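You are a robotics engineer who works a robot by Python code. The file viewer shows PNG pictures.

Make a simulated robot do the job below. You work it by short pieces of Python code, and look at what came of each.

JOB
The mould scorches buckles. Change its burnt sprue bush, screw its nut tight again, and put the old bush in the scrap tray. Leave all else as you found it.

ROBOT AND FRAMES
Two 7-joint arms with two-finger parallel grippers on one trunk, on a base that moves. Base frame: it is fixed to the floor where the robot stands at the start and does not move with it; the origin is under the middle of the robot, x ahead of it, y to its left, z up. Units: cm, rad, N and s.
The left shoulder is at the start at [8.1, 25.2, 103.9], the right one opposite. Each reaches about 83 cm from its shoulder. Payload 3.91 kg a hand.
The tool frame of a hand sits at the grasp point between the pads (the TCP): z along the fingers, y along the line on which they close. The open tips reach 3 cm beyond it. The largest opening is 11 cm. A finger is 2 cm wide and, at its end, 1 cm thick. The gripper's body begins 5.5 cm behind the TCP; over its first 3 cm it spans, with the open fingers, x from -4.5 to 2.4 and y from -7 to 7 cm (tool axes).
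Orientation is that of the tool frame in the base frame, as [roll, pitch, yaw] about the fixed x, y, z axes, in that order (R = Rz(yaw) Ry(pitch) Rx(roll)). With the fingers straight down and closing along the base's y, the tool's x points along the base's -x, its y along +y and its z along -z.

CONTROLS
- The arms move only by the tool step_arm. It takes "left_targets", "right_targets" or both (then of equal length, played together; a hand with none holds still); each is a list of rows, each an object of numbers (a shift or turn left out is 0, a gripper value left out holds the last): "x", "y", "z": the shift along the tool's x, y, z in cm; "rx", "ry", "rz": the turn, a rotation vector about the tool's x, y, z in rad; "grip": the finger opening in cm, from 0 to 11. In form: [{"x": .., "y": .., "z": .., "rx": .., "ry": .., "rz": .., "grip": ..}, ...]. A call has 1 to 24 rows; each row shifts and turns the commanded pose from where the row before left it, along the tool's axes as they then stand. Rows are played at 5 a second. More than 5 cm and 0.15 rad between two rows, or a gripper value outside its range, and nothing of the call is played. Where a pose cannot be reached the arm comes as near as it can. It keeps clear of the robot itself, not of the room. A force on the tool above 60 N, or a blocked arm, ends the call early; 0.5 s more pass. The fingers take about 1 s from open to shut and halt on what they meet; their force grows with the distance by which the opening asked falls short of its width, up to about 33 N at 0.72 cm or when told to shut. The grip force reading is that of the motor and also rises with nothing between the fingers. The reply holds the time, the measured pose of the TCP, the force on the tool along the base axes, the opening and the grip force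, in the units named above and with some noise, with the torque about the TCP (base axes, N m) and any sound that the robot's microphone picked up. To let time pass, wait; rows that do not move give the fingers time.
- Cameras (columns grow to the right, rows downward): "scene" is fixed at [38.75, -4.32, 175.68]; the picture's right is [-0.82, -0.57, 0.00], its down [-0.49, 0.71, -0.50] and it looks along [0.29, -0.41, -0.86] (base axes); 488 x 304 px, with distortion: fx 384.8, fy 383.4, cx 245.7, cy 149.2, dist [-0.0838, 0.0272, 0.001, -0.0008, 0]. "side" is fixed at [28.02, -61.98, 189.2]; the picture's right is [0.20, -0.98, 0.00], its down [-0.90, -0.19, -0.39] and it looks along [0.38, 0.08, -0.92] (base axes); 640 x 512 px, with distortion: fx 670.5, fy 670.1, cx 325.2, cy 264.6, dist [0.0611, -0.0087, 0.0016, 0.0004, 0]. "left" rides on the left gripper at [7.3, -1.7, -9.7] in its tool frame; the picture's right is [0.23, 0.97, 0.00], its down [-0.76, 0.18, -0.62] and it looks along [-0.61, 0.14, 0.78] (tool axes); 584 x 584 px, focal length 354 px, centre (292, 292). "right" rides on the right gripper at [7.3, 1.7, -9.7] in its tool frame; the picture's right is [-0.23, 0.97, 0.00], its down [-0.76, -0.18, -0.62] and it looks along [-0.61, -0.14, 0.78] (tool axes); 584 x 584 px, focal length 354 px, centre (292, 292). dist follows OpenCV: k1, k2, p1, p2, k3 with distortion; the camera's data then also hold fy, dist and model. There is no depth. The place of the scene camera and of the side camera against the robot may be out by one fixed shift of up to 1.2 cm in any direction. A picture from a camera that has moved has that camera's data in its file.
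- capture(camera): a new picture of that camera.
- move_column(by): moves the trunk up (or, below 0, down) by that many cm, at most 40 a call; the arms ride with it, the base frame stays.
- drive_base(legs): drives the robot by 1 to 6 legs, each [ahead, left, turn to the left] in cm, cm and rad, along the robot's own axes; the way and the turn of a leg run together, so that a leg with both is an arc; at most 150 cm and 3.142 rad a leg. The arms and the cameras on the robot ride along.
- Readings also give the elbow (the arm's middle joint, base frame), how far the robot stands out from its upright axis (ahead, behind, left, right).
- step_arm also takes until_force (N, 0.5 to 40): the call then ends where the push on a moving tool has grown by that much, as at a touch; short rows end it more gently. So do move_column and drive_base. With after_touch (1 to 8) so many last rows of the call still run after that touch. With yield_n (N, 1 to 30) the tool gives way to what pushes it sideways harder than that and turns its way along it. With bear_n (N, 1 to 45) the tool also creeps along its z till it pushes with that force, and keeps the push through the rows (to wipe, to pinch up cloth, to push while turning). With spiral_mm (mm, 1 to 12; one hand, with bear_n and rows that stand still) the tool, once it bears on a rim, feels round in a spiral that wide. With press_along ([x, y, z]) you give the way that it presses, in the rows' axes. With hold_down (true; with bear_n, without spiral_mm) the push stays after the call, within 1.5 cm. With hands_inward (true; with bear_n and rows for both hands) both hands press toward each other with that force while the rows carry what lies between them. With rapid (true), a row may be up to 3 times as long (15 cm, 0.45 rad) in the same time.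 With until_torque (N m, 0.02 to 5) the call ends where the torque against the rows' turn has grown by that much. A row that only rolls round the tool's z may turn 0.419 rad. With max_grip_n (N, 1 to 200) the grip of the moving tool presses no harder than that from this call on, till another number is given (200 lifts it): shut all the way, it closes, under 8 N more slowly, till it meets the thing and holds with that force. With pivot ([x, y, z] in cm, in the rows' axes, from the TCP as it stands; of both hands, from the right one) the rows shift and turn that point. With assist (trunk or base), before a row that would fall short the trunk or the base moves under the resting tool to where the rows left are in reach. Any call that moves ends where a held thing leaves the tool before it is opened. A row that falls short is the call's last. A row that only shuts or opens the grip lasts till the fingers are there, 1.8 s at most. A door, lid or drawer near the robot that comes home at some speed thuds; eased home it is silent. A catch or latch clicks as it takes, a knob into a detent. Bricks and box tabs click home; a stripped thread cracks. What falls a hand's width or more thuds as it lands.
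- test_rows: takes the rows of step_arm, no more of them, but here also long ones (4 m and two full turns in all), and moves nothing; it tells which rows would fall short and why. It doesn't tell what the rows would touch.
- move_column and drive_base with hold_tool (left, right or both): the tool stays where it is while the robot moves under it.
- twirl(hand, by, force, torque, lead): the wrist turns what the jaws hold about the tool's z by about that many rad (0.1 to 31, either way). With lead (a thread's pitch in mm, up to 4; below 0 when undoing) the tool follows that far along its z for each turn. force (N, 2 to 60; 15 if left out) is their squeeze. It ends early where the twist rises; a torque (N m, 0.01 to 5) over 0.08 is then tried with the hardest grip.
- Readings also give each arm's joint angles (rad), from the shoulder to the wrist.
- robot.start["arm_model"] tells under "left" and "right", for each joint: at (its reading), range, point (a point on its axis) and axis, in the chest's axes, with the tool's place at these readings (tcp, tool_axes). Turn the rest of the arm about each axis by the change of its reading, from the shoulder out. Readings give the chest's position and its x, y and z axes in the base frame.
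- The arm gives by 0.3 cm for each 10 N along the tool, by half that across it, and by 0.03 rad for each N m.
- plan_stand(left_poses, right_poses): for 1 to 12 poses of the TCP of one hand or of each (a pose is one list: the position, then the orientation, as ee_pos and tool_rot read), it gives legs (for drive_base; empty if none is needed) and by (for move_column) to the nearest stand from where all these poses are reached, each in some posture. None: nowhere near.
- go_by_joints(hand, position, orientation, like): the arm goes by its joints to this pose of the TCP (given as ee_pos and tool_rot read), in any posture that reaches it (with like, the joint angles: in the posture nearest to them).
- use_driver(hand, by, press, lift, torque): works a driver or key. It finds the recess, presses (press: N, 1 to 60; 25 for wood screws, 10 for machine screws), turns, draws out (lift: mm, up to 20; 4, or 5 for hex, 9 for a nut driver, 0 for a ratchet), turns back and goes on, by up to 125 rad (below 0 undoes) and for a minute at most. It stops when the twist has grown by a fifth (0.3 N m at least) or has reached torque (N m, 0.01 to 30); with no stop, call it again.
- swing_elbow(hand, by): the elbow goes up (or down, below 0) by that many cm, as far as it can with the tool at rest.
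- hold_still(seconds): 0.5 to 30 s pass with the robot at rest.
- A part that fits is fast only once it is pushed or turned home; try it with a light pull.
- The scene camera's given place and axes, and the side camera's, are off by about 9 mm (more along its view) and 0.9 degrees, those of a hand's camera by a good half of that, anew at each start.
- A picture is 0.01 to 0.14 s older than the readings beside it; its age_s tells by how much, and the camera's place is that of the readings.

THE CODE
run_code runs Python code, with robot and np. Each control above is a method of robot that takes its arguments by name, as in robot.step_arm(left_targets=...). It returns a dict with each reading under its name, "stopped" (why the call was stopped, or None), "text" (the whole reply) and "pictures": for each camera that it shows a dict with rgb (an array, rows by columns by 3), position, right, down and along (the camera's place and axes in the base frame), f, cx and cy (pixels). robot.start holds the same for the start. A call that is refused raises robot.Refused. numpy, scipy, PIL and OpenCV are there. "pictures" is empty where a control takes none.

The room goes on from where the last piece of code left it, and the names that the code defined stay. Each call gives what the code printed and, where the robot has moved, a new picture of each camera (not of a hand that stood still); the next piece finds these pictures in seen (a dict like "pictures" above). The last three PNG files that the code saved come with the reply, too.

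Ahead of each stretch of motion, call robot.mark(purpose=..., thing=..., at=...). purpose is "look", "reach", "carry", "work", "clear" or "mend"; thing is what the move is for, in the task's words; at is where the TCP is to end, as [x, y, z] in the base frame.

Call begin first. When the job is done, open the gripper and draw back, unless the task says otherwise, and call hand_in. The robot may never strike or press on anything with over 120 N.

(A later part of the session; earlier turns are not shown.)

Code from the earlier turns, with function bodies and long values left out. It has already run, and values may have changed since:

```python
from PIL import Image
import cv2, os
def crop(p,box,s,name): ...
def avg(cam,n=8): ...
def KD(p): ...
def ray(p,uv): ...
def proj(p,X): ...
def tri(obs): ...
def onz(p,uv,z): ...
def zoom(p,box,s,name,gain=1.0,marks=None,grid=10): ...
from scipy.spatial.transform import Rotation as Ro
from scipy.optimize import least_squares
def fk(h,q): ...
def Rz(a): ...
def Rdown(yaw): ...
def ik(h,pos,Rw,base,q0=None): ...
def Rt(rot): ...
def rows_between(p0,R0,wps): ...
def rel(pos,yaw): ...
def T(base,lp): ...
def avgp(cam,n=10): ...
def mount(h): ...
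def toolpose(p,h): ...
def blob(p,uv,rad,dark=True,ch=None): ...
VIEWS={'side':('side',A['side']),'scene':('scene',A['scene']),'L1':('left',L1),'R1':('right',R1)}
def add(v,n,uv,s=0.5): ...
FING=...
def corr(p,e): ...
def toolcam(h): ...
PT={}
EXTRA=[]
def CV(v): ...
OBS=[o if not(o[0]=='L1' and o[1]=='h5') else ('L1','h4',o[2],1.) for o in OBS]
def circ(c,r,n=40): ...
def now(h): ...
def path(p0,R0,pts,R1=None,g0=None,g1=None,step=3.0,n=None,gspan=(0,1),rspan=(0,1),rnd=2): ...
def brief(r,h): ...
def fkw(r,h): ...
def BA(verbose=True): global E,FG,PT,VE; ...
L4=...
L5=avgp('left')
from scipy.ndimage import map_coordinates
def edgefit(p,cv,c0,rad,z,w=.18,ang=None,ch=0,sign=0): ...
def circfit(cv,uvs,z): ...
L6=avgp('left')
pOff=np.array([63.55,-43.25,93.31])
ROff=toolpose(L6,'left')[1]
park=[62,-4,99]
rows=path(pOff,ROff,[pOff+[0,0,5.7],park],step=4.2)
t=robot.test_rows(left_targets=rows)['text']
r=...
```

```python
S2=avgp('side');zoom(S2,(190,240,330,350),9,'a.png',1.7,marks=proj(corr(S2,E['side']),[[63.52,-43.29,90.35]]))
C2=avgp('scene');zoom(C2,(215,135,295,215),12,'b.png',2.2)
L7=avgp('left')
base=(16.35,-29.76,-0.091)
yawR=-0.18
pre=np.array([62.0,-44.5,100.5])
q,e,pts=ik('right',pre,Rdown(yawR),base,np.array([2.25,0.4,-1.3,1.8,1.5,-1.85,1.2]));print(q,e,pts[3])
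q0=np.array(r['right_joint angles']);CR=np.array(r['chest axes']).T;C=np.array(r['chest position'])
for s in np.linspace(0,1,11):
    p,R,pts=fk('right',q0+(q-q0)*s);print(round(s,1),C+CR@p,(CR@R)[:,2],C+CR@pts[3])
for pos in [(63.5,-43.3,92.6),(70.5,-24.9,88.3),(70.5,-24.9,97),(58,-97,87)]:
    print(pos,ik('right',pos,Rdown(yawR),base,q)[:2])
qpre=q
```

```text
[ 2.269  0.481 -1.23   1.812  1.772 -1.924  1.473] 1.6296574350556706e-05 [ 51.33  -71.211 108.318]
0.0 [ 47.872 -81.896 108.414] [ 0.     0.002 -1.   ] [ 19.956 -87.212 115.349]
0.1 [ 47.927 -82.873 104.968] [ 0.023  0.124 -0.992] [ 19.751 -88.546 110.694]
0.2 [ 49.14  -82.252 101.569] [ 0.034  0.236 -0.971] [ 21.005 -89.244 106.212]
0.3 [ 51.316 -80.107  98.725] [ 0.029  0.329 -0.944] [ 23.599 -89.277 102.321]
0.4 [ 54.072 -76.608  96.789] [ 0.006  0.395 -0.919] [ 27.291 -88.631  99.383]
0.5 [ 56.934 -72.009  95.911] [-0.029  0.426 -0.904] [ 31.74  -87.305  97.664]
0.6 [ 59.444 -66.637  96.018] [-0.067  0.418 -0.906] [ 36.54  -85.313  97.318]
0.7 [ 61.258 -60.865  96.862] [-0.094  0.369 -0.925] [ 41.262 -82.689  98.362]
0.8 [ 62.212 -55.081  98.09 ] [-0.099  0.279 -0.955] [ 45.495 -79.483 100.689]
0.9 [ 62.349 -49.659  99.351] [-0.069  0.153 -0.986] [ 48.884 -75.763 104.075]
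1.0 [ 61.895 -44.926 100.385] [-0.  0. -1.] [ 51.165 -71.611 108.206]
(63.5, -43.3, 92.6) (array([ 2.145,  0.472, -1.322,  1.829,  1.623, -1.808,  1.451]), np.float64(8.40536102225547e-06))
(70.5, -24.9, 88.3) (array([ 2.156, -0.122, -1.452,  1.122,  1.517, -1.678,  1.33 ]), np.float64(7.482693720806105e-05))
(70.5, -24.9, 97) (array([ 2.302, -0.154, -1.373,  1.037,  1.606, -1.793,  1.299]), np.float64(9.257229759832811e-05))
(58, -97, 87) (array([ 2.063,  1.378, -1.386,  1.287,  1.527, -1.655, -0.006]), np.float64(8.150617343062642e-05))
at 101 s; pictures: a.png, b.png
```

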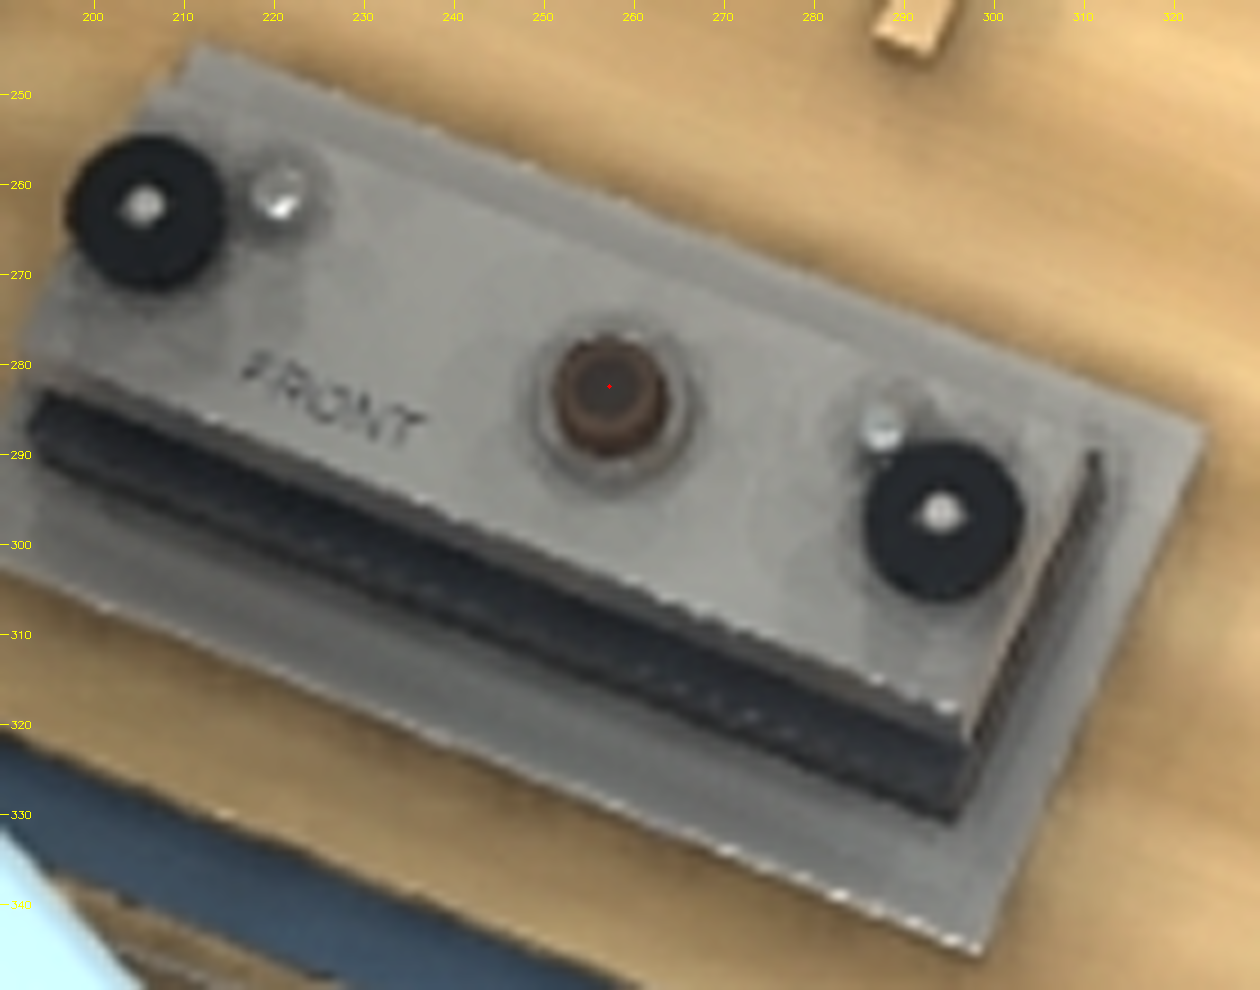

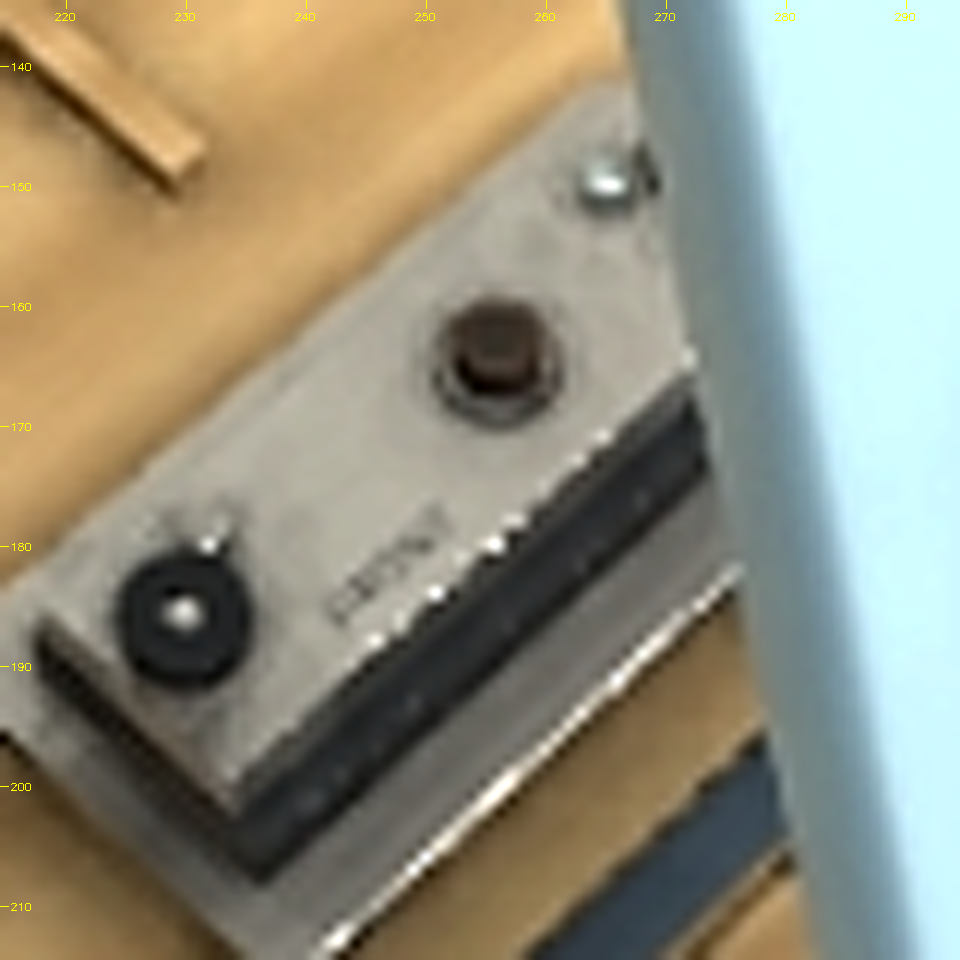

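```python
pre=np.array([61.5,-44.0,101.3])
q,e,pts=ik('right',pre,Rdown(yawR),base,qpre);print(q,e)
robot.mark(purpose="reach",thing="burnt sprue bush",at=pre.tolist())
r=robot.go_by_joints(hand='right',position=pre.tolist(),orientation=Ro.from_matrix(Rdown(yawR)).as_euler('xyz').tolist(),like=q.tolist());brief(r,'right')
R2=avgp('right');print(toolpose(R2,'right'));rR2=r
zoom(R2,(160,90,440,300),5,'a.png',1.2,marks=proj(corr(R2,E['right']),list(PT.values())))
```

```text
[ 2.285  0.468 -1.223  1.814  1.791 -1.932  1.495] 1.4676098389640597e-06
stopped: None
time_s: 105.1
right_ee_pos: [61.54, -44.04, 101.23]
right_tool_rot: [-3.139, -0.006, 2.96]
right_force: [0.8, 0.7, -0.2]
right_moment: [0.0, -0.03, 0.02]
right_opening: 10.96
right_grasp_force: 0.1
right_joint angles: [2.346, 0.473, -1.304, 1.794, 1.827, -1.873, 1.473]
right_elbow: [50.86, -70.95, 110.61]
robot x, y, heading: [16.35, -29.76, -0.091]
chest position: [22.67, -30.68, 104.96]
(array([ 61.512, -44.052, 101.293]), array([[-0.984,  0.18 , -0.007],
       [ 0.18 ,  0.984,  0.002],
       [ 0.008,  0.001, -1.   ]]))
at 105 s; pictures: scene, right, side, a.png
```

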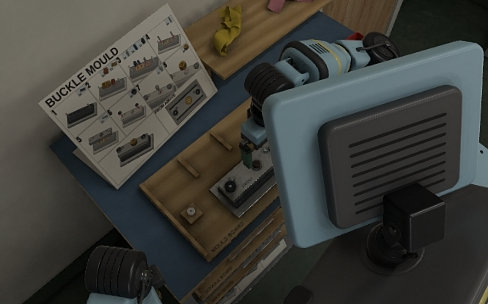

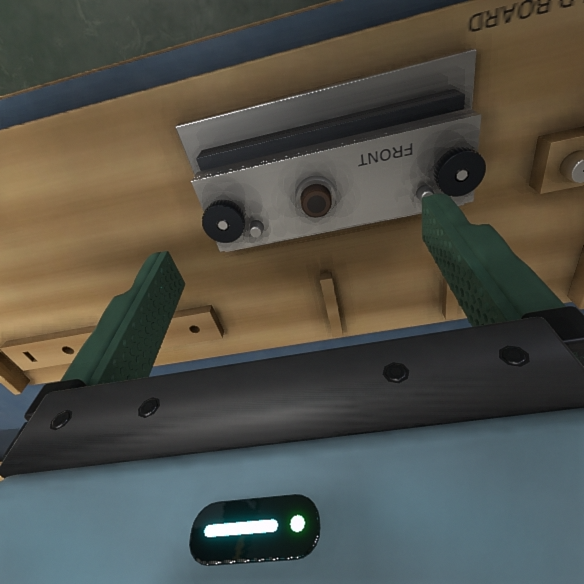

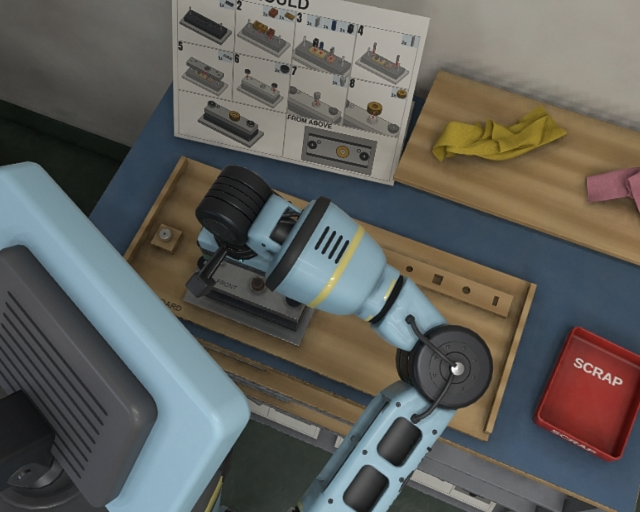

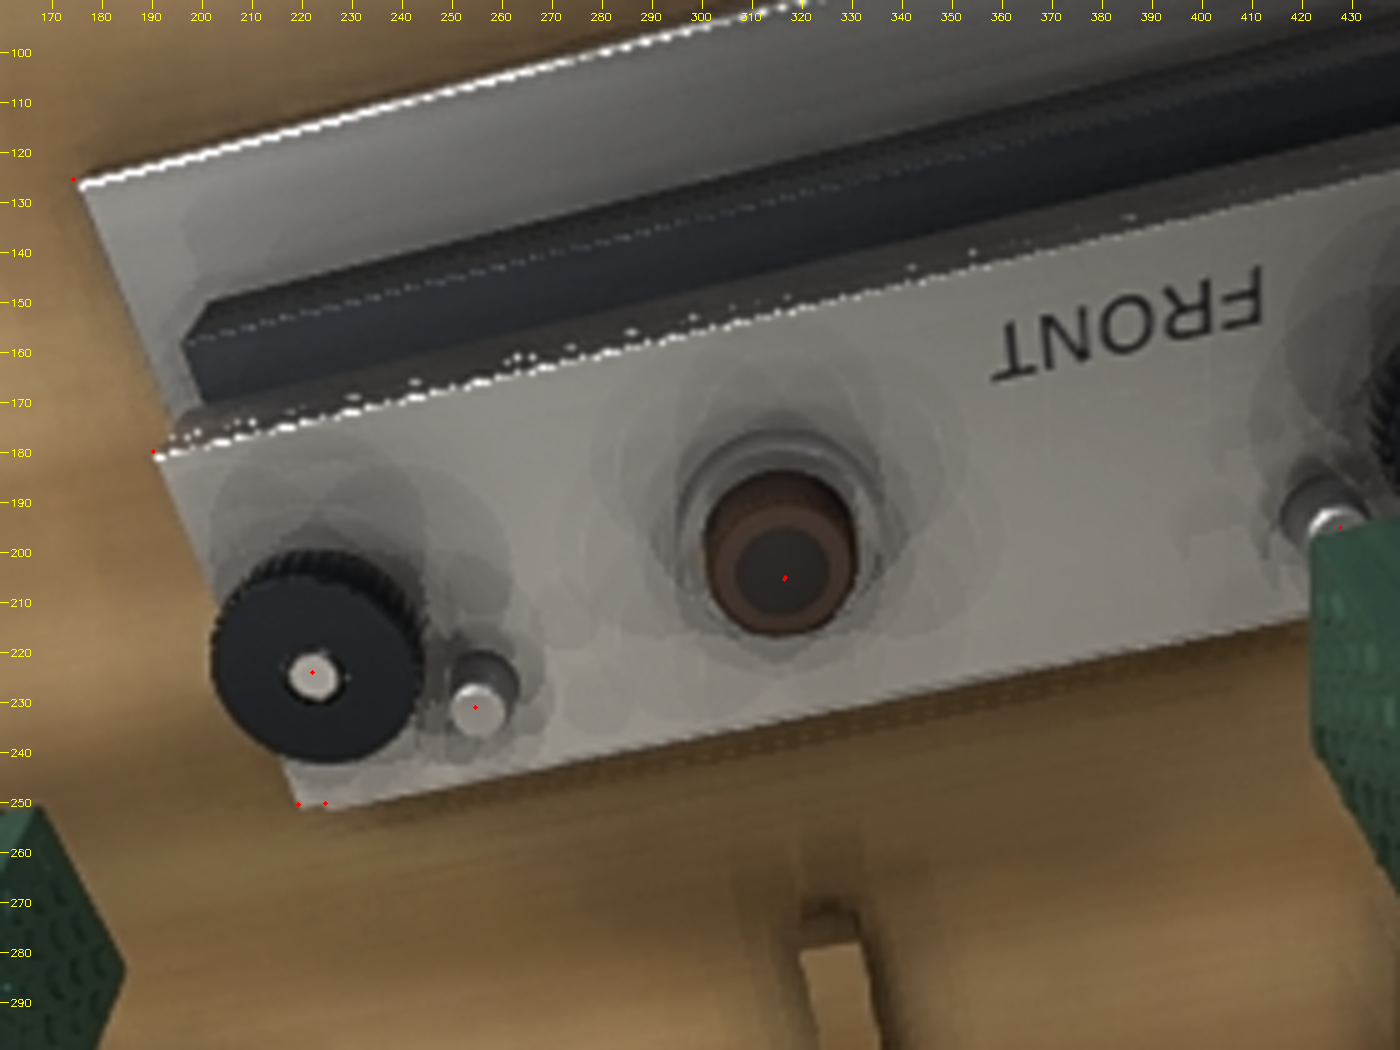

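```python
VIEWS['R2']=('right',R2)
add('R2','kR',blob(R2,(222.2,224.8),6.5,False),.5);add('R2','kL',blob(R2,(461.5,175),7.5,False),.5)
add('R2','pFR',(175.3,126.3),.8);add('R2','tFR',(190.3,180.8),.8);add('R2','tBR',(219.3,251.3),.8);add('R2','pinR',(255.2,232),.7)
add('R2','h5',blob(R2,(194.5,329),8),1);add('R2','h2',blob(R2,(68,350),9),1)
add('R2','old',(316,203.8),.5)
OBS=[o for o in OBS if o[1]!='nut5'];EXTRA.clear()
def online(P):
    d=P['kL']-P['kR'];nn=np.array([d[1],-d[0]])/np.linalg.norm(d[:2])
    return list((P['old'][:2]-P['nut'][:2])/.02)+[((P['nut']-P['kR'])[:2]@nn)/.03]
EXTRA.append(online)
BA()
c=CV('R2');O=PT['old']
zoom(R2,(285,165,350,230),16,'a.png',2.0,marks=np.r_[proj(c,circ(O,1.0)),proj(c,circ([O[0],O[1],89.4],1.35))])
for uv in [(300.8,203),(331,203),(316,216.7),(316,190)]: print(np.linalg.norm((onz(c,uv,O[2])-O)[:2]))
for z in np.arange(88.8,90,.1): print(round(z,1),[round(np.linalg.norm((onz(c,uv,z)-O)[:2]),2) for uv in[(316,183.5),(316,179),(316,175.3),(316,219.5),(296.8,198)]])
```

```text
cost 24.464107670739946 fg [ 0.964  3.023  0.091 -0.    -0.   ]
side [0.015 0.087 0.008] [-0.264 -0.152  0.114]
scene [-0.229 -0.193  0.677] [-0.024 -0.247  0.373]
left [-0.077  0.131 -0.564] [-0.171  0.051 -0.037]
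right [ 0.035  0.085 -1.084] [ 0.152 -0.176 -0.232]
L1 [ 0.23  -0.004  0.066] [-0.068 -0.021 -0.002]
R1 [-0.003  0.    -0.003] [ 0.018 -0.003 -0.006]
L2 [-0.066 -0.029 -0.034] [ 0.084  0.031 -0.027]
L3 [ 0.032 -0.015  0.019] [-0.042 -0.023 -0.002]
L4 [0.036 0.004 0.048] [-0.046 -0.027  0.03 ]
L5 [ 0.003  0.015 -0.055] [ 0.042 -0.023 -0.029]
R2 [-0.03   0.026  0.016] [ 0.035 -0.001 -0.026]
h1 [ 70.55  -81.433  84.337] [0.136 0.147 0.154]
h2 [ 71.475 -76.509  84.336] [0.118 0.137 0.151]
h3 [ 72.383 -71.627  84.339] [0.126 0.123 0.15 ]
h4 [ 73.311 -66.694  84.34 ] [0.115 0.111 0.15 ]
h5 [ 74.329 -61.309  84.342] [0.107 0.097 0.151]
kL [ 65.151 -34.46   90.548] [0.042 0.047 0.084]
kR [ 62.345 -49.58   90.556] [0.038 0.039 0.085]
new [ 70.531 -24.936  86.248] [0.1   0.119 0.145]
nut [ 63.511 -43.289  90.689] [0.045 0.029 0.097]
old [ 63.51  -43.292  90.358] [0.049 0.033 0.14 ]
pBL [ 71.098 -32.714  84.214] [0.134 0.125 0.137]
pBR [ 67.128 -53.304  84.217] [0.073 0.087 0.135]
pFL [ 60.266 -30.731  84.214] [0.058 0.085 0.134]
pFR [ 56.502 -51.324  84.213] [0.059 0.065 0.136]
pinL [ 66.141 -36.494  89.763] [0.068 0.058 0.104]
pinR [ 64.025 -48.074  89.76 ] [0.048 0.041 0.1  ]
tBL [ 68.152 -33.499  88.934] [0.055 0.06  0.096]
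tBR [ 64.794 -51.568  88.94 ] [0.051 0.056 0.097]
tFL [ 62.679 -32.48   88.937] [0.051 0.068 0.096]
tFR [ 59.32  -50.539  88.937] [0.041 0.049 0.097]
  res scene tBL [-0.228 -1.134]
  res scene tFL [-1.07  -0.359]
  res L4 tFR [-1.213  0.285]
0.995483219485167
0.961485741585714
0.9111254275123926
0.9260069609998597
88.8 [np.float64(0.75), np.float64(1.06), np.float64(1.3), np.float64(1.89), np.float64(1.27)]
88.9 [np.float64(0.79), np.float64(1.09), np.float64(1.34), np.float64(1.84), np.float64(1.27)]
89.0 [np.float64(0.83), np.float64(1.13), np.float64(1.38), np.float64(1.79), np.float64(1.26)]
89.1 [np.float64(0.87), np.float64(1.17), np.float64(1.41), np.float64(1.74), np.float64(1.26)]
89.2 [np.float64(0.9), np.float64(1.2), np.float64(1.45), np.float64(1.69), np.float64(1.25)]
89.3 [np.float64(0.94), np.float64(1.24), np.float64(1.48), np.float64(1.64), np.float64(1.25)]
89.4 [np.float64(0.98), np.float64(1.28), np.float64(1.52), np.float64(1.59), np.float64(1.25)]
89.5 [np.float64(1.02), np.float64(1.31), np.float64(1.56), np.float64(1.54), np.float64(1.25)]
89.6 [np.float64(1.06), np.float64(1.35), np.float64(1.59), np.float64(1.49), np.float64(1.25)]
89.7 [np.float64(1.09), np.float64(1.39), np.float64(1.63), np.float64(1.44), np.float64(1.26)]
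89.8 [np.float64(1.13), np.float64(1.43), np.float64(1.66), np.float64(1.39), np.float64(1.26)]
89.9 [np.float64(1.17), np.float64(1.46), np.float64(1.7), np.float64(1.34), np.float64(1.27)]
90.0 [np.float64(1.21), np.float64(1.5), np.float64(1.74), np.float64(1.29), np.float64(1.28)]
at 105 s; pictures: a.png
```

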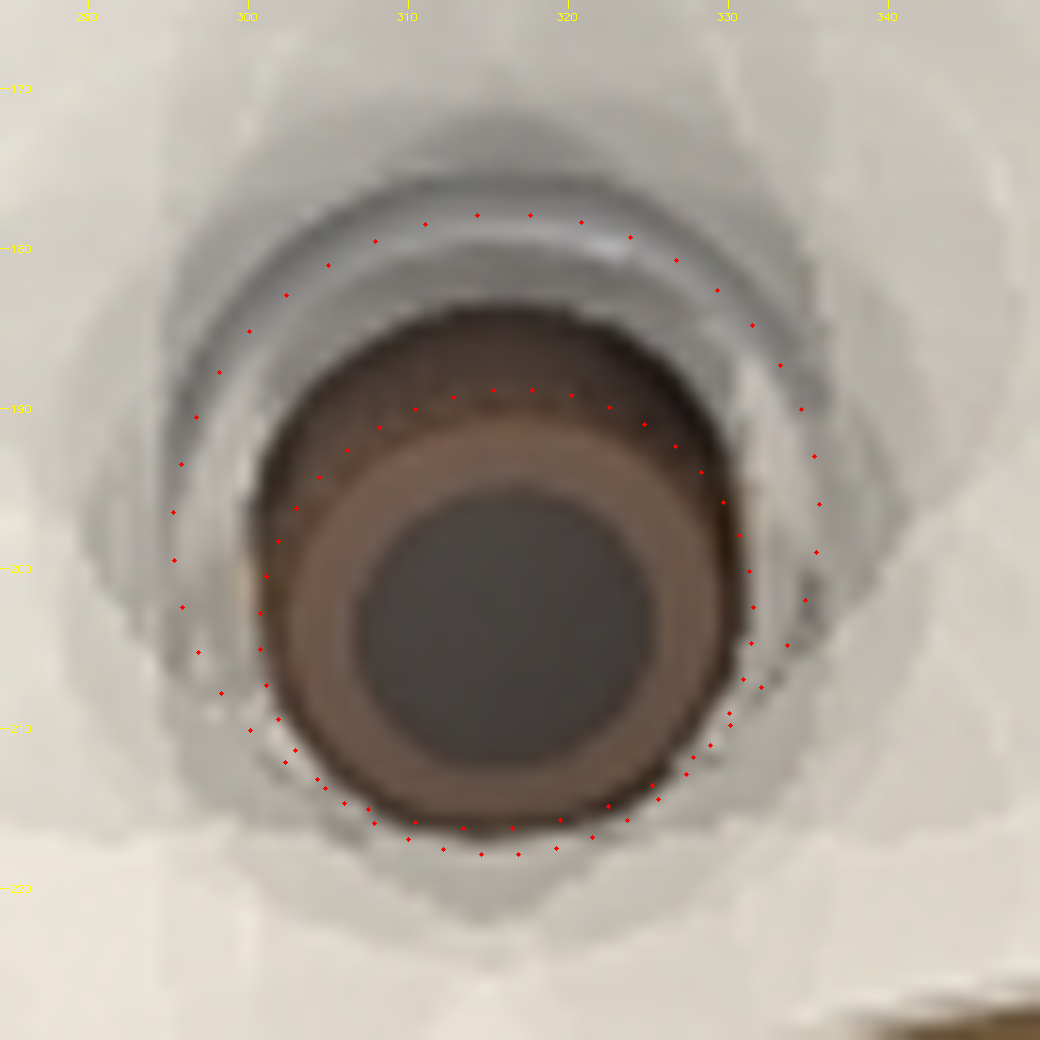

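```python
p,R=toolpose(corr(R2,VE['R2']),'right');RD=Rdown(yawR)
tgt=np.array([O[0],O[1],92.65])
rows=path(p,R,[[O[0],O[1],96.5],tgt],RD,11,3.2,n=9,gspan=(0,.7),rspan=(0,.6))
robot.mark(purpose="reach",thing="burnt sprue bush",at=tgt.tolist())
r=robot.step_arm(right_targets=rows);brief(r,'right')
R3=avgp('right');print(toolpose(R3,'right'))
c=corr(R3,E['right'])
zoom(R3,(220,170,370,300),8,'a.png',1.6,marks=np.r_[proj(c,circ(O,.97)),proj(c,circ([O[0],O[1],89.4],1.3))])
```

```text
stopped: None
time_s: 107.2
right_ee_pos: [63.62, -43.4, 92.66]
right_tool_rot: [-3.139, 0.007, 2.96]
right_force: [-0.1, -0.1, 0.0]
right_moment: [0.02, -0.02, 0.02]
right_opening: 3.19
right_grasp_force: 0.0
right_joint angles: [2.332, 0.478, -1.546, 1.808, 1.74, -1.639, 1.426]
right_elbow: [50.81, -71.36, 109.33]
right joints allow a turn about the tool's z of: [1.571, -4.363]
robot x, y, heading: [16.35, -29.76, -0.091]
chest position: [22.59, -30.53, 104.91]
(array([ 63.656, -43.346,  92.555]), array([[-0.984,  0.179,  0.005],
       [ 0.179,  0.984, -0.003],
       [-0.006, -0.002, -1.   ]]))
at 107 s; pictures: scene, right, side, a.png
```

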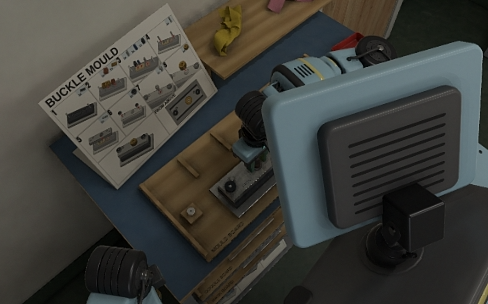

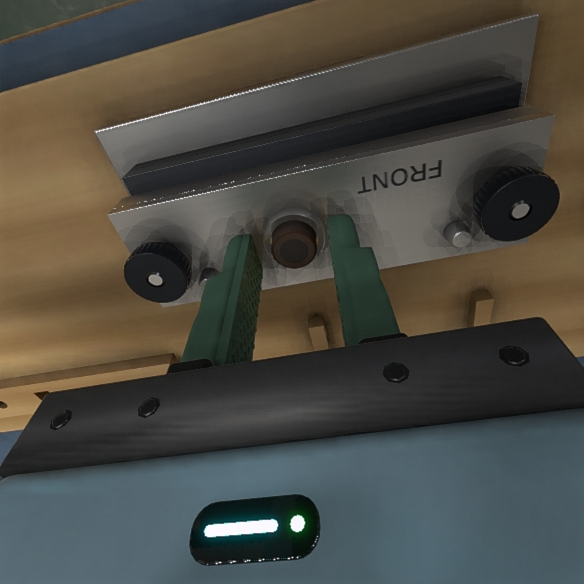

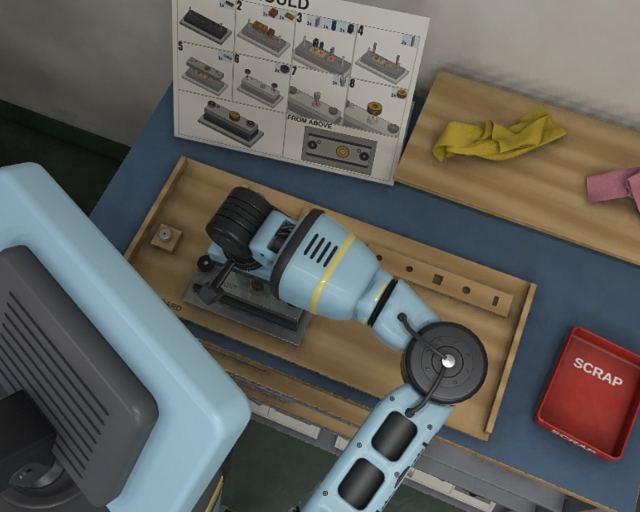

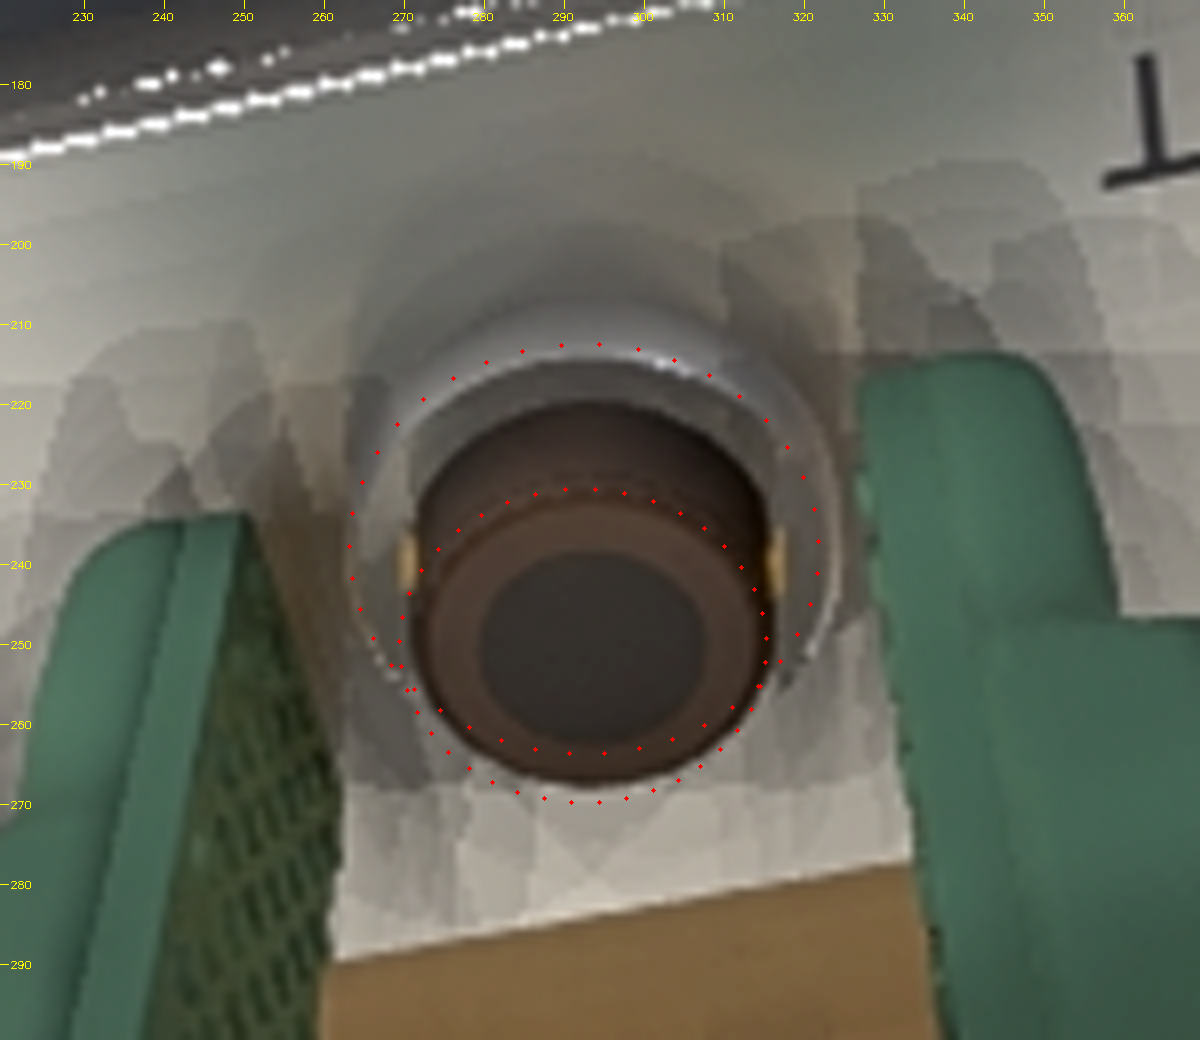

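```python
VIEWS['R3']=('right',R3)
add('R3','old',(293.6,250.4),.4);add('R3','kR',blob(R3,(155.5,279.5),9,False),.5);add('R3','kL',blob(R3,(519.5,209.5),12,False),.6)
add('R3','pFR',(95.5,131.5),1);add('R3','pFL',(538.5,15),1);add('R3','tFR',(108,214),1);add('R3','tFL',(555.5,115),1)
FING.append(('right',3.19,[(250.3,233.3),None,(326.8,216.5),None]))
BA(False);O=PT['old'];print(O,E['right'],FG,VE['R3'])
t,R=toolpose(corr(R3,VE['R3']),'right');d=R.T@(O-t);print(t,d)
c=CV('R3')
for z in np.arange(89.1,89.8,.1): print(round(z,1),[round(np.linalg.norm((onz(c,uv,z)-O)[:2]),2) for uv in[(293.6,219.5),(293.6,213.5),(263,240),(324.5,240),(271,245),(316.5,245)]])
print([ (round(z,2),round(np.linalg.norm((onz(c,(293.6,206.5),z)-O)[:2]),2)) for z in (88.8,88.94,89.1)])
```

```text
[ 63.52  -43.292  90.302] [ 0.022  0.131 -1.115  0.005 -0.003 -0.005] [ 0.966  3.023  0.092 -0.    -0.   ] [-0.028  0.02  -0.124  0.001 -0.001 -0.001]
[ 63.577 -43.355  92.659] [0.078 0.06  2.356]
89.1 [np.float64(0.85), np.float64(1.13), np.float64(1.43), np.float64(1.42), np.float64(1.15), np.float64(1.14)]
89.2 [np.float64(0.9), np.float64(1.18), np.float64(1.41), np.float64(1.4), np.float64(1.12), np.float64(1.12)]
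89.3 [np.float64(0.95), np.float64(1.23), np.float64(1.39), np.float64(1.39), np.float64(1.09), np.float64(1.09)]
89.4 [np.float64(1.0), np.float64(1.28), np.float64(1.38), np.float64(1.38), np.float64(1.07), np.float64(1.07)]
89.5 [np.float64(1.05), np.float64(1.33), np.float64(1.37), np.float64(1.37), np.float64(1.05), np.float64(1.04)]
89.6 [np.float64(1.1), np.float64(1.38), np.float64(1.36), np.float64(1.36), np.float64(1.03), np.float64(1.03)]
89.7 [np.float64(1.15), np.float64(1.43), np.float64(1.36), np.float64(1.36), np.float64(1.01), np.float64(1.01)]
89.8 [np.float64(1.2), np.float64(1.48), np.float64(1.36), np.float64(1.36), np.float64(1.0), np.float64(1.0)]
[(88.8, np.float64(1.32)), (88.94, np.float64(1.38)), (89.1, np.float64(1.46))]
at 107 s; pictures: none, as the robot has not moved
```

```python
robot.mark(purpose="reach",thing="burnt sprue bush",at=[63.52,-43.29,92.66])
r=robot.step_arm(right_targets=[{'x':0.06,'y':0.05,'grip':2.6},{'grip':0},{},{}],max_grip_n=25);brief(r,'right')
R4=avgp('right');print(toolpose(R4,'right'));rR4=r
zoom(R4,(220,170,370,300),8,'a.png',1.6)
if 1.6<r['right_opening']<2.2:
    robot.mark(purpose="work",thing="burnt sprue bush",at=[63.52,-43.29,96.7])
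    r=robot.step_arm(right_targets=[{'z':-.3},{'z':-.5}]+[{'z':-.8}]*4,until_force=25);brief(r,'right')
    R5=avgp('right');print(toolpose(R5,'right'))
    zoom(R5,(220,150,370,300),8,'b.png',1.8)
```

```text
stopped: None
time_s: 108.6
right_ee_pos: [63.65, -43.25, 92.71]
right_tool_rot: [-3.139, 0.007, 2.961]
right_force: [0.2, -1.0, -1.1]
right_mean force: [-0.05, 0.02, -0.2]
right_moment: [0.0, -0.02, 0.0]
right_opening: 1.86
right_grasp_force: 22.3
right_joint angles: [2.332, 0.478, -1.546, 1.812, 1.738, -1.637, 1.428]
right_elbow: [50.81, -71.36, 109.33]
right joints allow a turn about the tool's z of: [1.571, -4.363]
robot x, y, heading: [16.35, -29.76, -0.091]
chest position: [22.58, -30.53, 104.91]
(array([ 63.604, -43.218,  92.701]), array([[-0.984,  0.18 ,  0.006],
       [ 0.18 ,  0.984, -0.003],
       [-0.007, -0.002, -1.   ]]))
stopped: None
time_s: 110.7
right_ee_pos: [63.53, -43.21, 96.75]
right_tool_rot: [-3.139, 0.007, 2.963]
right_force: [0.2, 0.0, -0.5]
right_moment: [0.02, 0.03, 0.01]
right_opening: 1.86
right_grasp_force: 22.3
right_joint angles: [2.386, 0.468, -1.496, 1.777, 1.801, -1.703, 1.419]
right_elbow: [50.9, -70.87, 111.12]
right joints allow a turn about the tool's z of: [1.571, -4.363]
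robot x, y, heading: [16.35, -29.76, -0.091]
chest position: [22.59, -30.53, 104.91]
(array([ 63.615, -43.295,  96.681]), array([[-0.984,  0.179,  0.005],
       [ 0.179,  0.984, -0.002],
       [-0.005, -0.001, -1.   ]]))
at 111 s; pictures: scene, right, side, a.png, b.png
```

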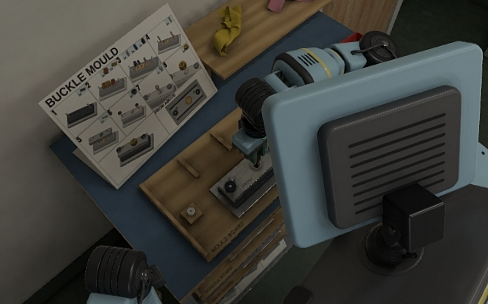

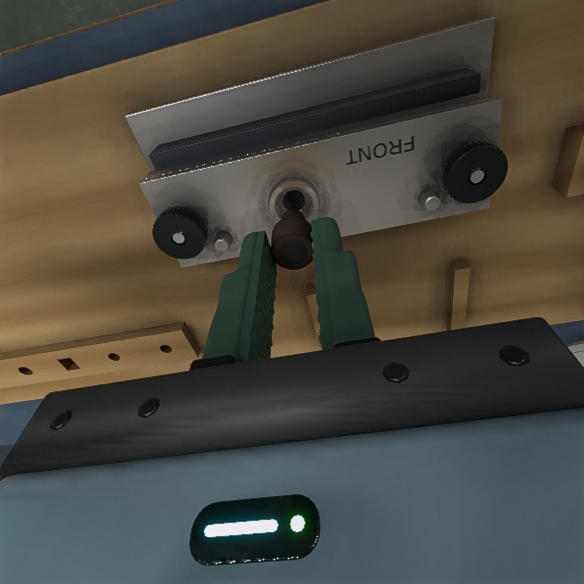

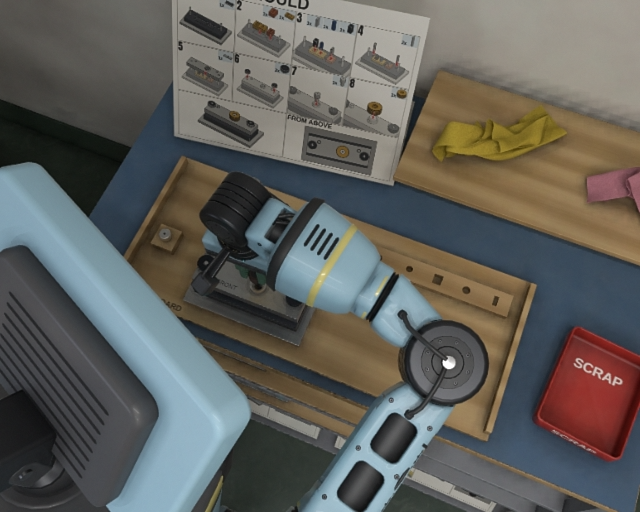

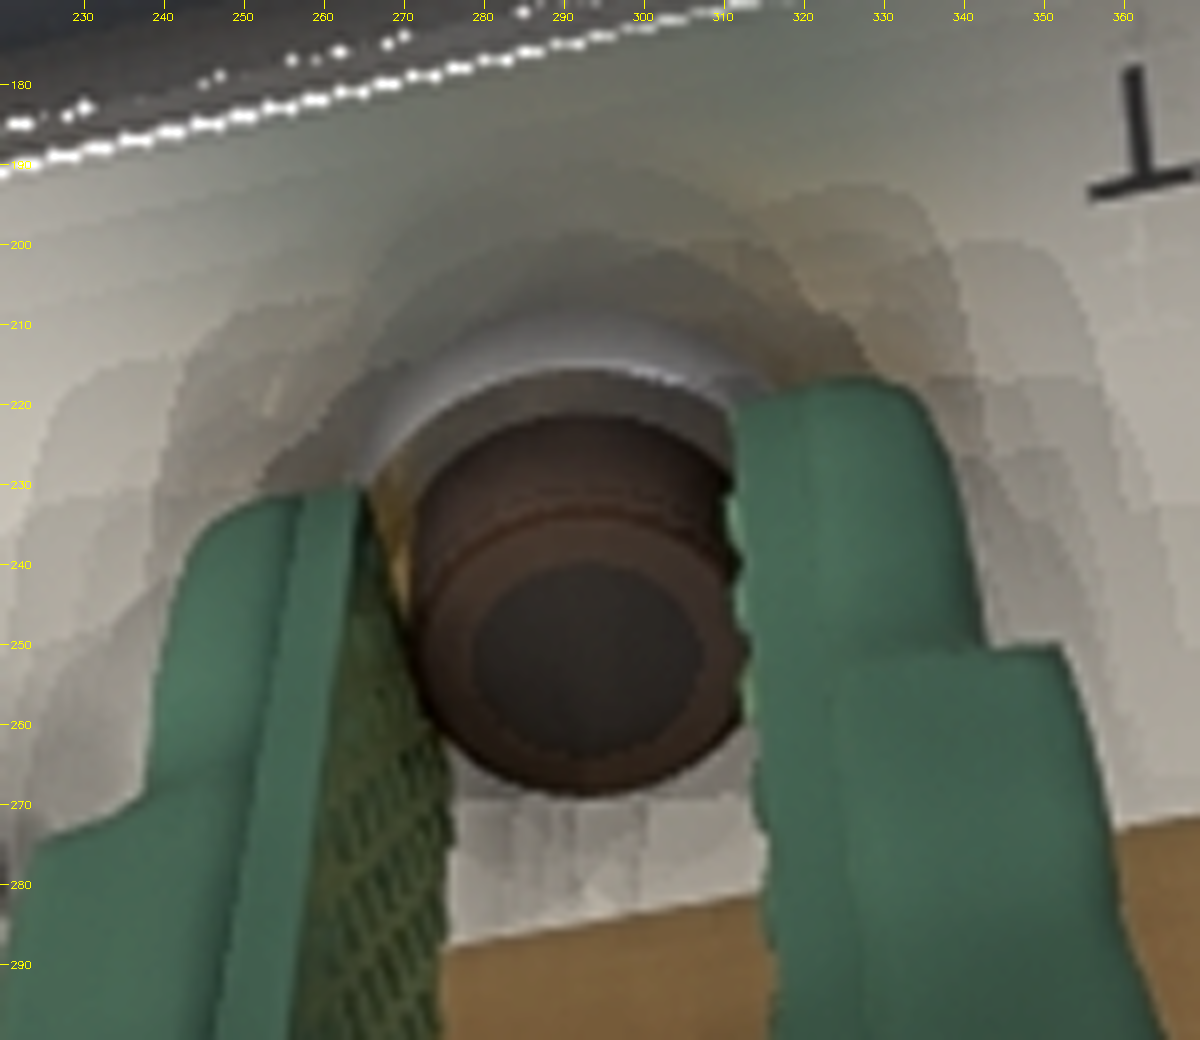

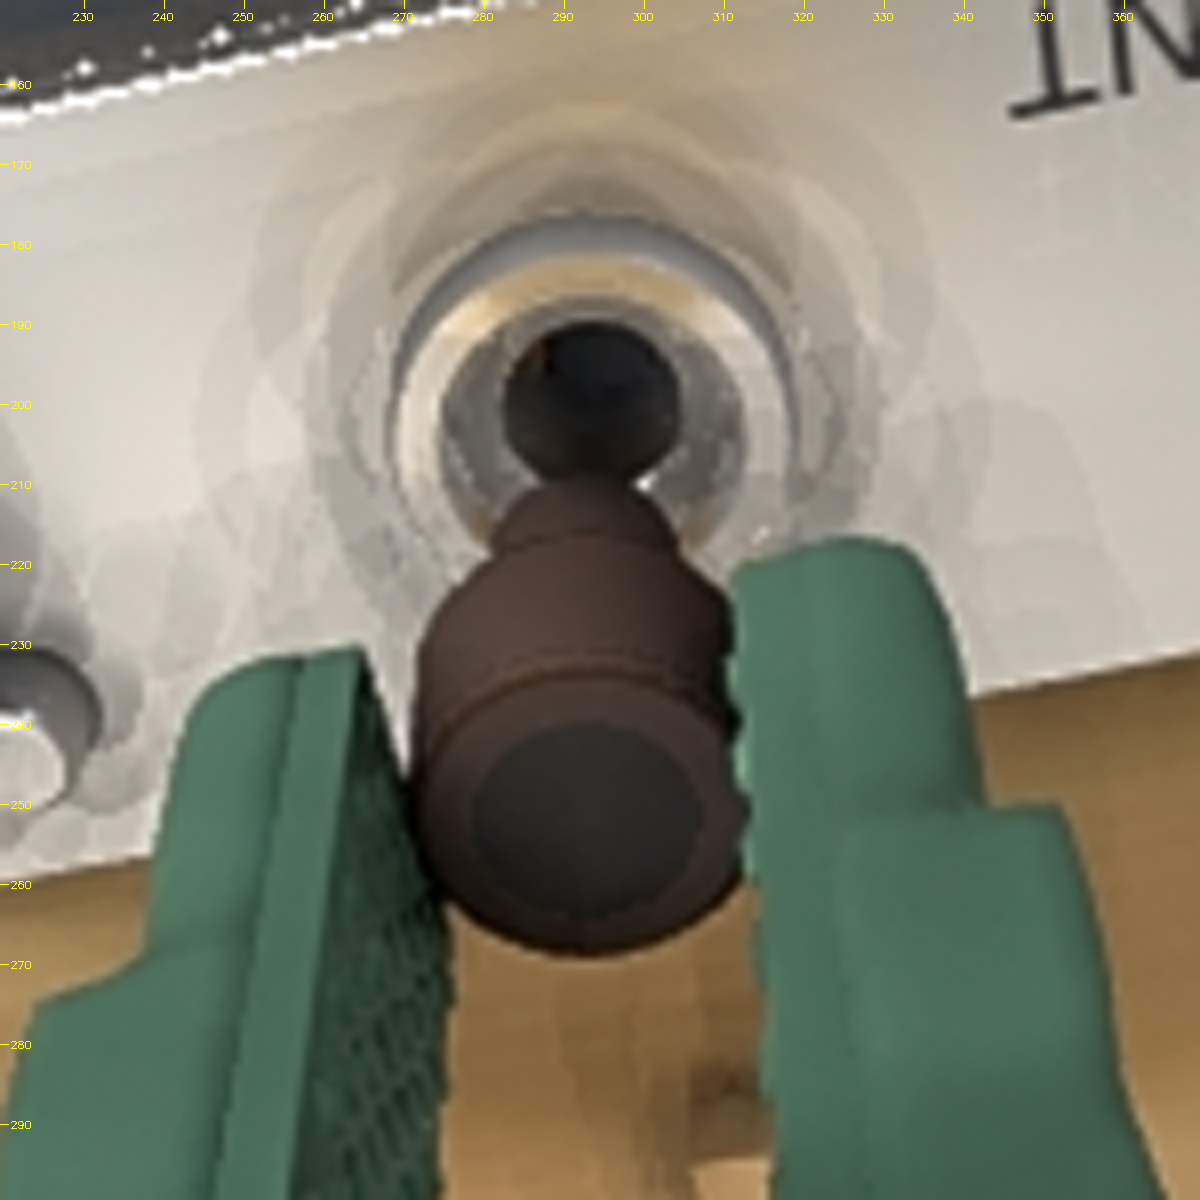

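```python
tc=corr(toolcam('right'),E['right'])
def tool_on(tc,uv,z): 
    o,d=ray(tc,uv);return o+d*(z-o[2])/d[2]
top=tool_on(tc,(292.8,251.8),2.37);print('top',top)
for z in np.arange(3.2,6.4,.2): print(round(z,1),[round(np.linalg.norm((tool_on(tc,uv,z)-top)[:2]),2) for uv in[(292.8,216),(292.8,208.5),(281,218),(304.5,218)]])
c=corr(R5,E['right'])
for uv in [(282.3,200),(304.7,200),(293.5,189.5),(274.5,204),(312.8,204),(293.5,186.5)]: print(uv,[ (onz(c,uv,z)-O)[:2].round(2) for z in(88.94,89.4)])
cs,cr,cc=CV('side'),CV('R1'),CV('scene')
print('rimFL',tri([(cs,(538,417)),(cr,(241,205)),(cc,(369,78.5))]))
print('rimFR',tri([(cs,(619.5,457)),(cr,(118,207)),(cc,(395,59.5))]))
print('rimBL',tri([(cs,(574.5,327)),(cr,(254,322)),(cc,(330.5,49))]))
print('S',tri([(cs,(577.5,362.5)),(cr,(229.5,282.5)),(cc,(345,57.5))]))
print('benchFR',tri([(cr,(58.5,137.5)),(cc,(417,71))]))
```

```text
top [0.012 0.005 2.37 ]
3.2 [np.float64(1.27), np.float64(1.61), np.float64(1.28), np.float64(1.28)]
3.4 [np.float64(1.17), np.float64(1.52), np.float64(1.19), np.float64(1.19)]
3.6 [np.float64(1.07), np.float64(1.43), np.float64(1.11), np.float64(1.1)]
3.8 [np.float64(0.98), np.float64(1.33), np.float64(1.03), np.float64(1.02)]
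4.0 [np.float64(0.88), np.float64(1.24), np.float64(0.95), np.float64(0.94)]
4.2 [np.float64(0.78), np.float64(1.15), np.float64(0.87), np.float64(0.86)]
4.4 [np.float64(0.68), np.float64(1.05), np.float64(0.8), np.float64(0.79)]
4.6 [np.float64(0.58), np.float64(0.96), np.float64(0.74), np.float64(0.73)]
4.8 [np.float64(0.48), np.float64(0.87), np.float64(0.69), np.float64(0.67)]
5.0 [np.float64(0.39), np.float64(0.77), np.float64(0.64), np.float64(0.62)]
5.2 [np.float64(0.29), np.float64(0.68), np.float64(0.62), np.float64(0.59)]
5.4 [np.float64(0.19), np.float64(0.59), np.float64(0.6), np.float64(0.58)]
5.6 [np.float64(0.09), np.float64(0.49), np.float64(0.6), np.float64(0.58)]
5.8 [np.float64(0.01), np.float64(0.4), np.float64(0.62), np.float64(0.59)]
6.0 [np.float64(0.11), np.float64(0.31), np.float64(0.66), np.float64(0.63)]
6.2 [np.float64(0.2), np.float64(0.22), np.float64(0.7), np.float64(0.67)]
(282.3, 200) [array([-0.11, -0.56]), array([-0.29, -0.46])]
(304.7, 200) [array([0.38, 0.57]), array([0.18, 0.64])]
(293.5, 189.5) [array([-0.42,  0.24]), array([-0.59,  0.32])]
(274.5, 204) [array([-0.07, -1.05]), array([-0.25, -0.94])]
(312.8, 204) [array([0.77, 0.9 ]), array([0.57, 0.96])]
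(293.5, 186.5) [array([-0.57,  0.31]), array([-0.74,  0.38])]
rimFL (array([ 52.726, -89.244,  85.673]), [0.19, 0.2, 0.08])
rimFR (array([  49.237, -101.3  ,   85.602]), [0.13, 0.14, 0.09])
rimBL (array([ 68.397, -94.053,  85.256]), [0.14, 0.19, 0.13])
S (array([ 63.402, -95.684,  82.683]), [0.06, 0.03, 0.09])
benchFR (array([  41.77 , -104.373,   82.357]), [0.2, 0.2])
at 111 s; pictures: none, as the robot has not moved
```

```python
p=np.array([63.57,-43.25,96.71]);R=toolpose(R5,'right')[1]
tg=np.array([58.3,-97.0,89.0])
rows=path(p,R,[[63.4,-46,99],[58.3,-97.0,96.5],tg],RD,step=4.6)
t=robot.test_rows(right_targets=rows)['text'];print(len(rows),t)
if 'every row' in t:
    robot.mark(purpose="carry",thing="old bush to the scrap tray",at=[58.3,-97.0,88.0])
    r=robot.step_arm(right_targets=rows);brief(r,'right')
    if r['stopped'] is None:
        r=robot.step_arm(right_targets=[{'z':.3}]*2+[{'z':.2}]*5,until_force=2.5);brief(r,'right')
```

```text
17 every row is in reach
stopped: None
time_s: 114.6
right_ee_pos: [58.31, -97.02, 89.0]
right_tool_rot: [-3.14, 0.001, 2.963]
right_force: [-0.6, -0.1, -0.4]
right_moment: [-0.01, 0.02, -0.02]
right_opening: 1.86
right_grasp_force: 22.5
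right_joint angles: [2.196, 1.354, -1.501, 1.267, 1.545, -1.676, -0.002]
right_elbow: [28.81, -88.46, 105.2]
right joints allow a turn about the tool's z of: [2.967, -2.967]
robot x, y, heading: [16.35, -29.76, -0.091]
chest position: [22.33, -30.59, 105.29]
stopped: stopped in row 7 (right hand): the force on the tool changed by as much as was asked; the commanded pose now lies on the row's line, as far along as the tool got
time_s: 116.4
right_ee_pos: [58.27, -96.98, 87.82]
right_tool_rot: [3.141, 0.001, 2.963]
right_force: [0.2, 0.4, 0.2]
right_moment: [0.02, 0.0, 0.0]
right_opening: 1.86
right_grasp_force: 22.4
right_joint angles: [2.169, 1.358, -1.503, 1.274, 1.55, -1.648, 0.002]
right_elbow: [28.88, -88.56, 104.52]
right joints allow a turn about the tool's z of: [2.967, -2.967]
robot x, y, heading: [16.35, -29.76, -0.091]
chest position: [22.33, -30.58, 105.29]
stopped in row 7 (right hand): the force on the tool changed by as much as was asked; the commanded pose now lies on the row's line, as far along as the tool got
at 116 s; pictures: scene, right, side
```

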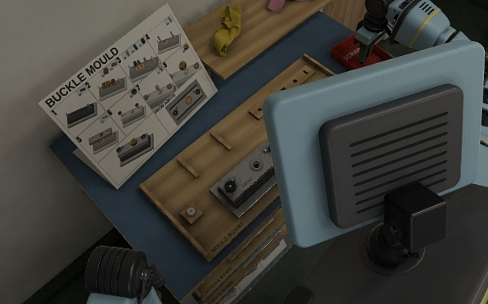

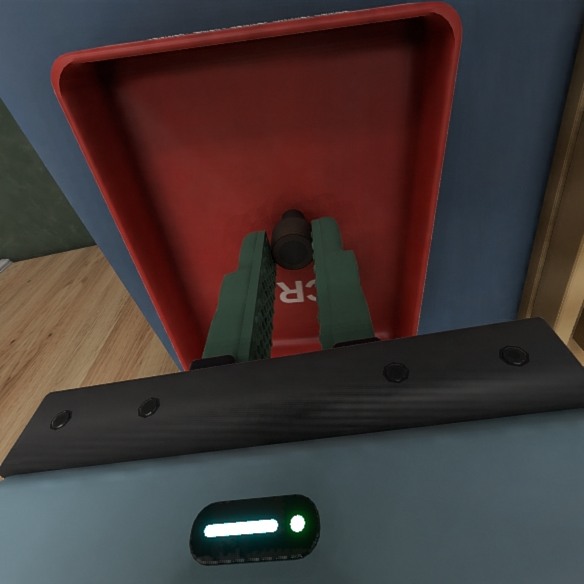

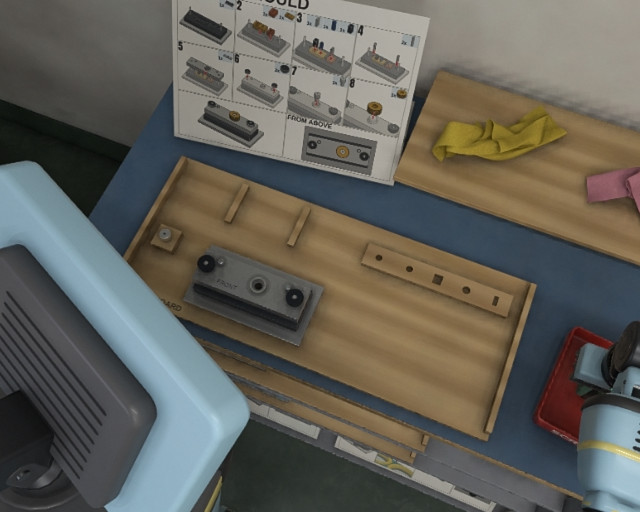

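```python
p=np.array([58.28,-96.99,87.82]);NB=PT['new']
tg=np.array([NB[0],NB[1],91.0])
rows=path(p,RD,[[58.3,-96.9,96.0],[NB[0],NB[1]-.5,96.5],tg],RD,n=23)
mx=max(np.linalg.norm([x['x'],x['y'],x['z']]) for x in rows);print(mx,[(round(x['y'],2),round(x['z'],2)) for x in rows])
t=robot.test_rows(right_targets=rows)['text'];print(len(rows),t)
if 'every row' in t and mx<5:
    robot.mark(purpose="clear",thing="old bush in the scrap tray",at=p.tolist())
    r=robot.step_arm(right_targets=[{'grip':3.3}]);print(r['right_opening'],r['stopped'])
    robot.mark(purpose="reach",thing="new sprue bush",at=tg.tolist())
    r=robot.step_arm(right_targets=rows);brief(r,'right')
    R6=avgp('right');print(toolpose(R6,'right'));c=corr(R6,E['right'])
    zoom(R6,(220,140,370,290),8,'a.png',1.4,marks=proj(c,circ(NB,.97)))
```

```text
4.497404184298434 [(0.01, -0.49), (0.02, -1.47), (0.16, -2.42), (1.71, -2.84), (4.16, -1.0), (4.5, -0.04), (4.5, -0.03), (4.5, -0.03), (4.5, -0.03), (4.5, -0.03), (4.5, -0.03), (4.5, -0.03), (4.5, -0.03), (4.5, -0.03), (4.5, -0.03), (4.5, -0.03), (4.5, -0.03), (4.5, -0.03), (4.31, 0.25), (3.13, 1.07), (0.98, 2.18), (0.13, 1.46), (0.04, 0.49)]
23 every row is in reach
3.27 None
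stopped: None
time_s: 122.0
right_ee_pos: [70.59, -24.91, 91.15]
right_tool_rot: [-3.14, 0.001, 2.963]
right_force: [0.0, 0.0, 0.1]
right_moment: [0.01, 0.01, 0.0]
right_opening: 3.27
right_grasp_force: 0.1
right_joint angles: [2.244, -0.14, -1.518, 1.075, 1.63, -1.649, 1.307]
right_elbow: [54.86, -51.27, 107.67]
right joints allow a turn about the tool's z of: [1.745, -4.189]
robot x, y, heading: [16.35, -29.76, -0.091]
chest position: [22.46, -30.66, 105.52]
(array([ 70.661, -24.984,  91.203]), array([[-0.984,  0.18 ,  0.003],
       [ 0.18 ,  0.984, -0.001],
       [-0.003, -0.001, -1.   ]]))
at 122 s; pictures: scene, right, side, a.png
```

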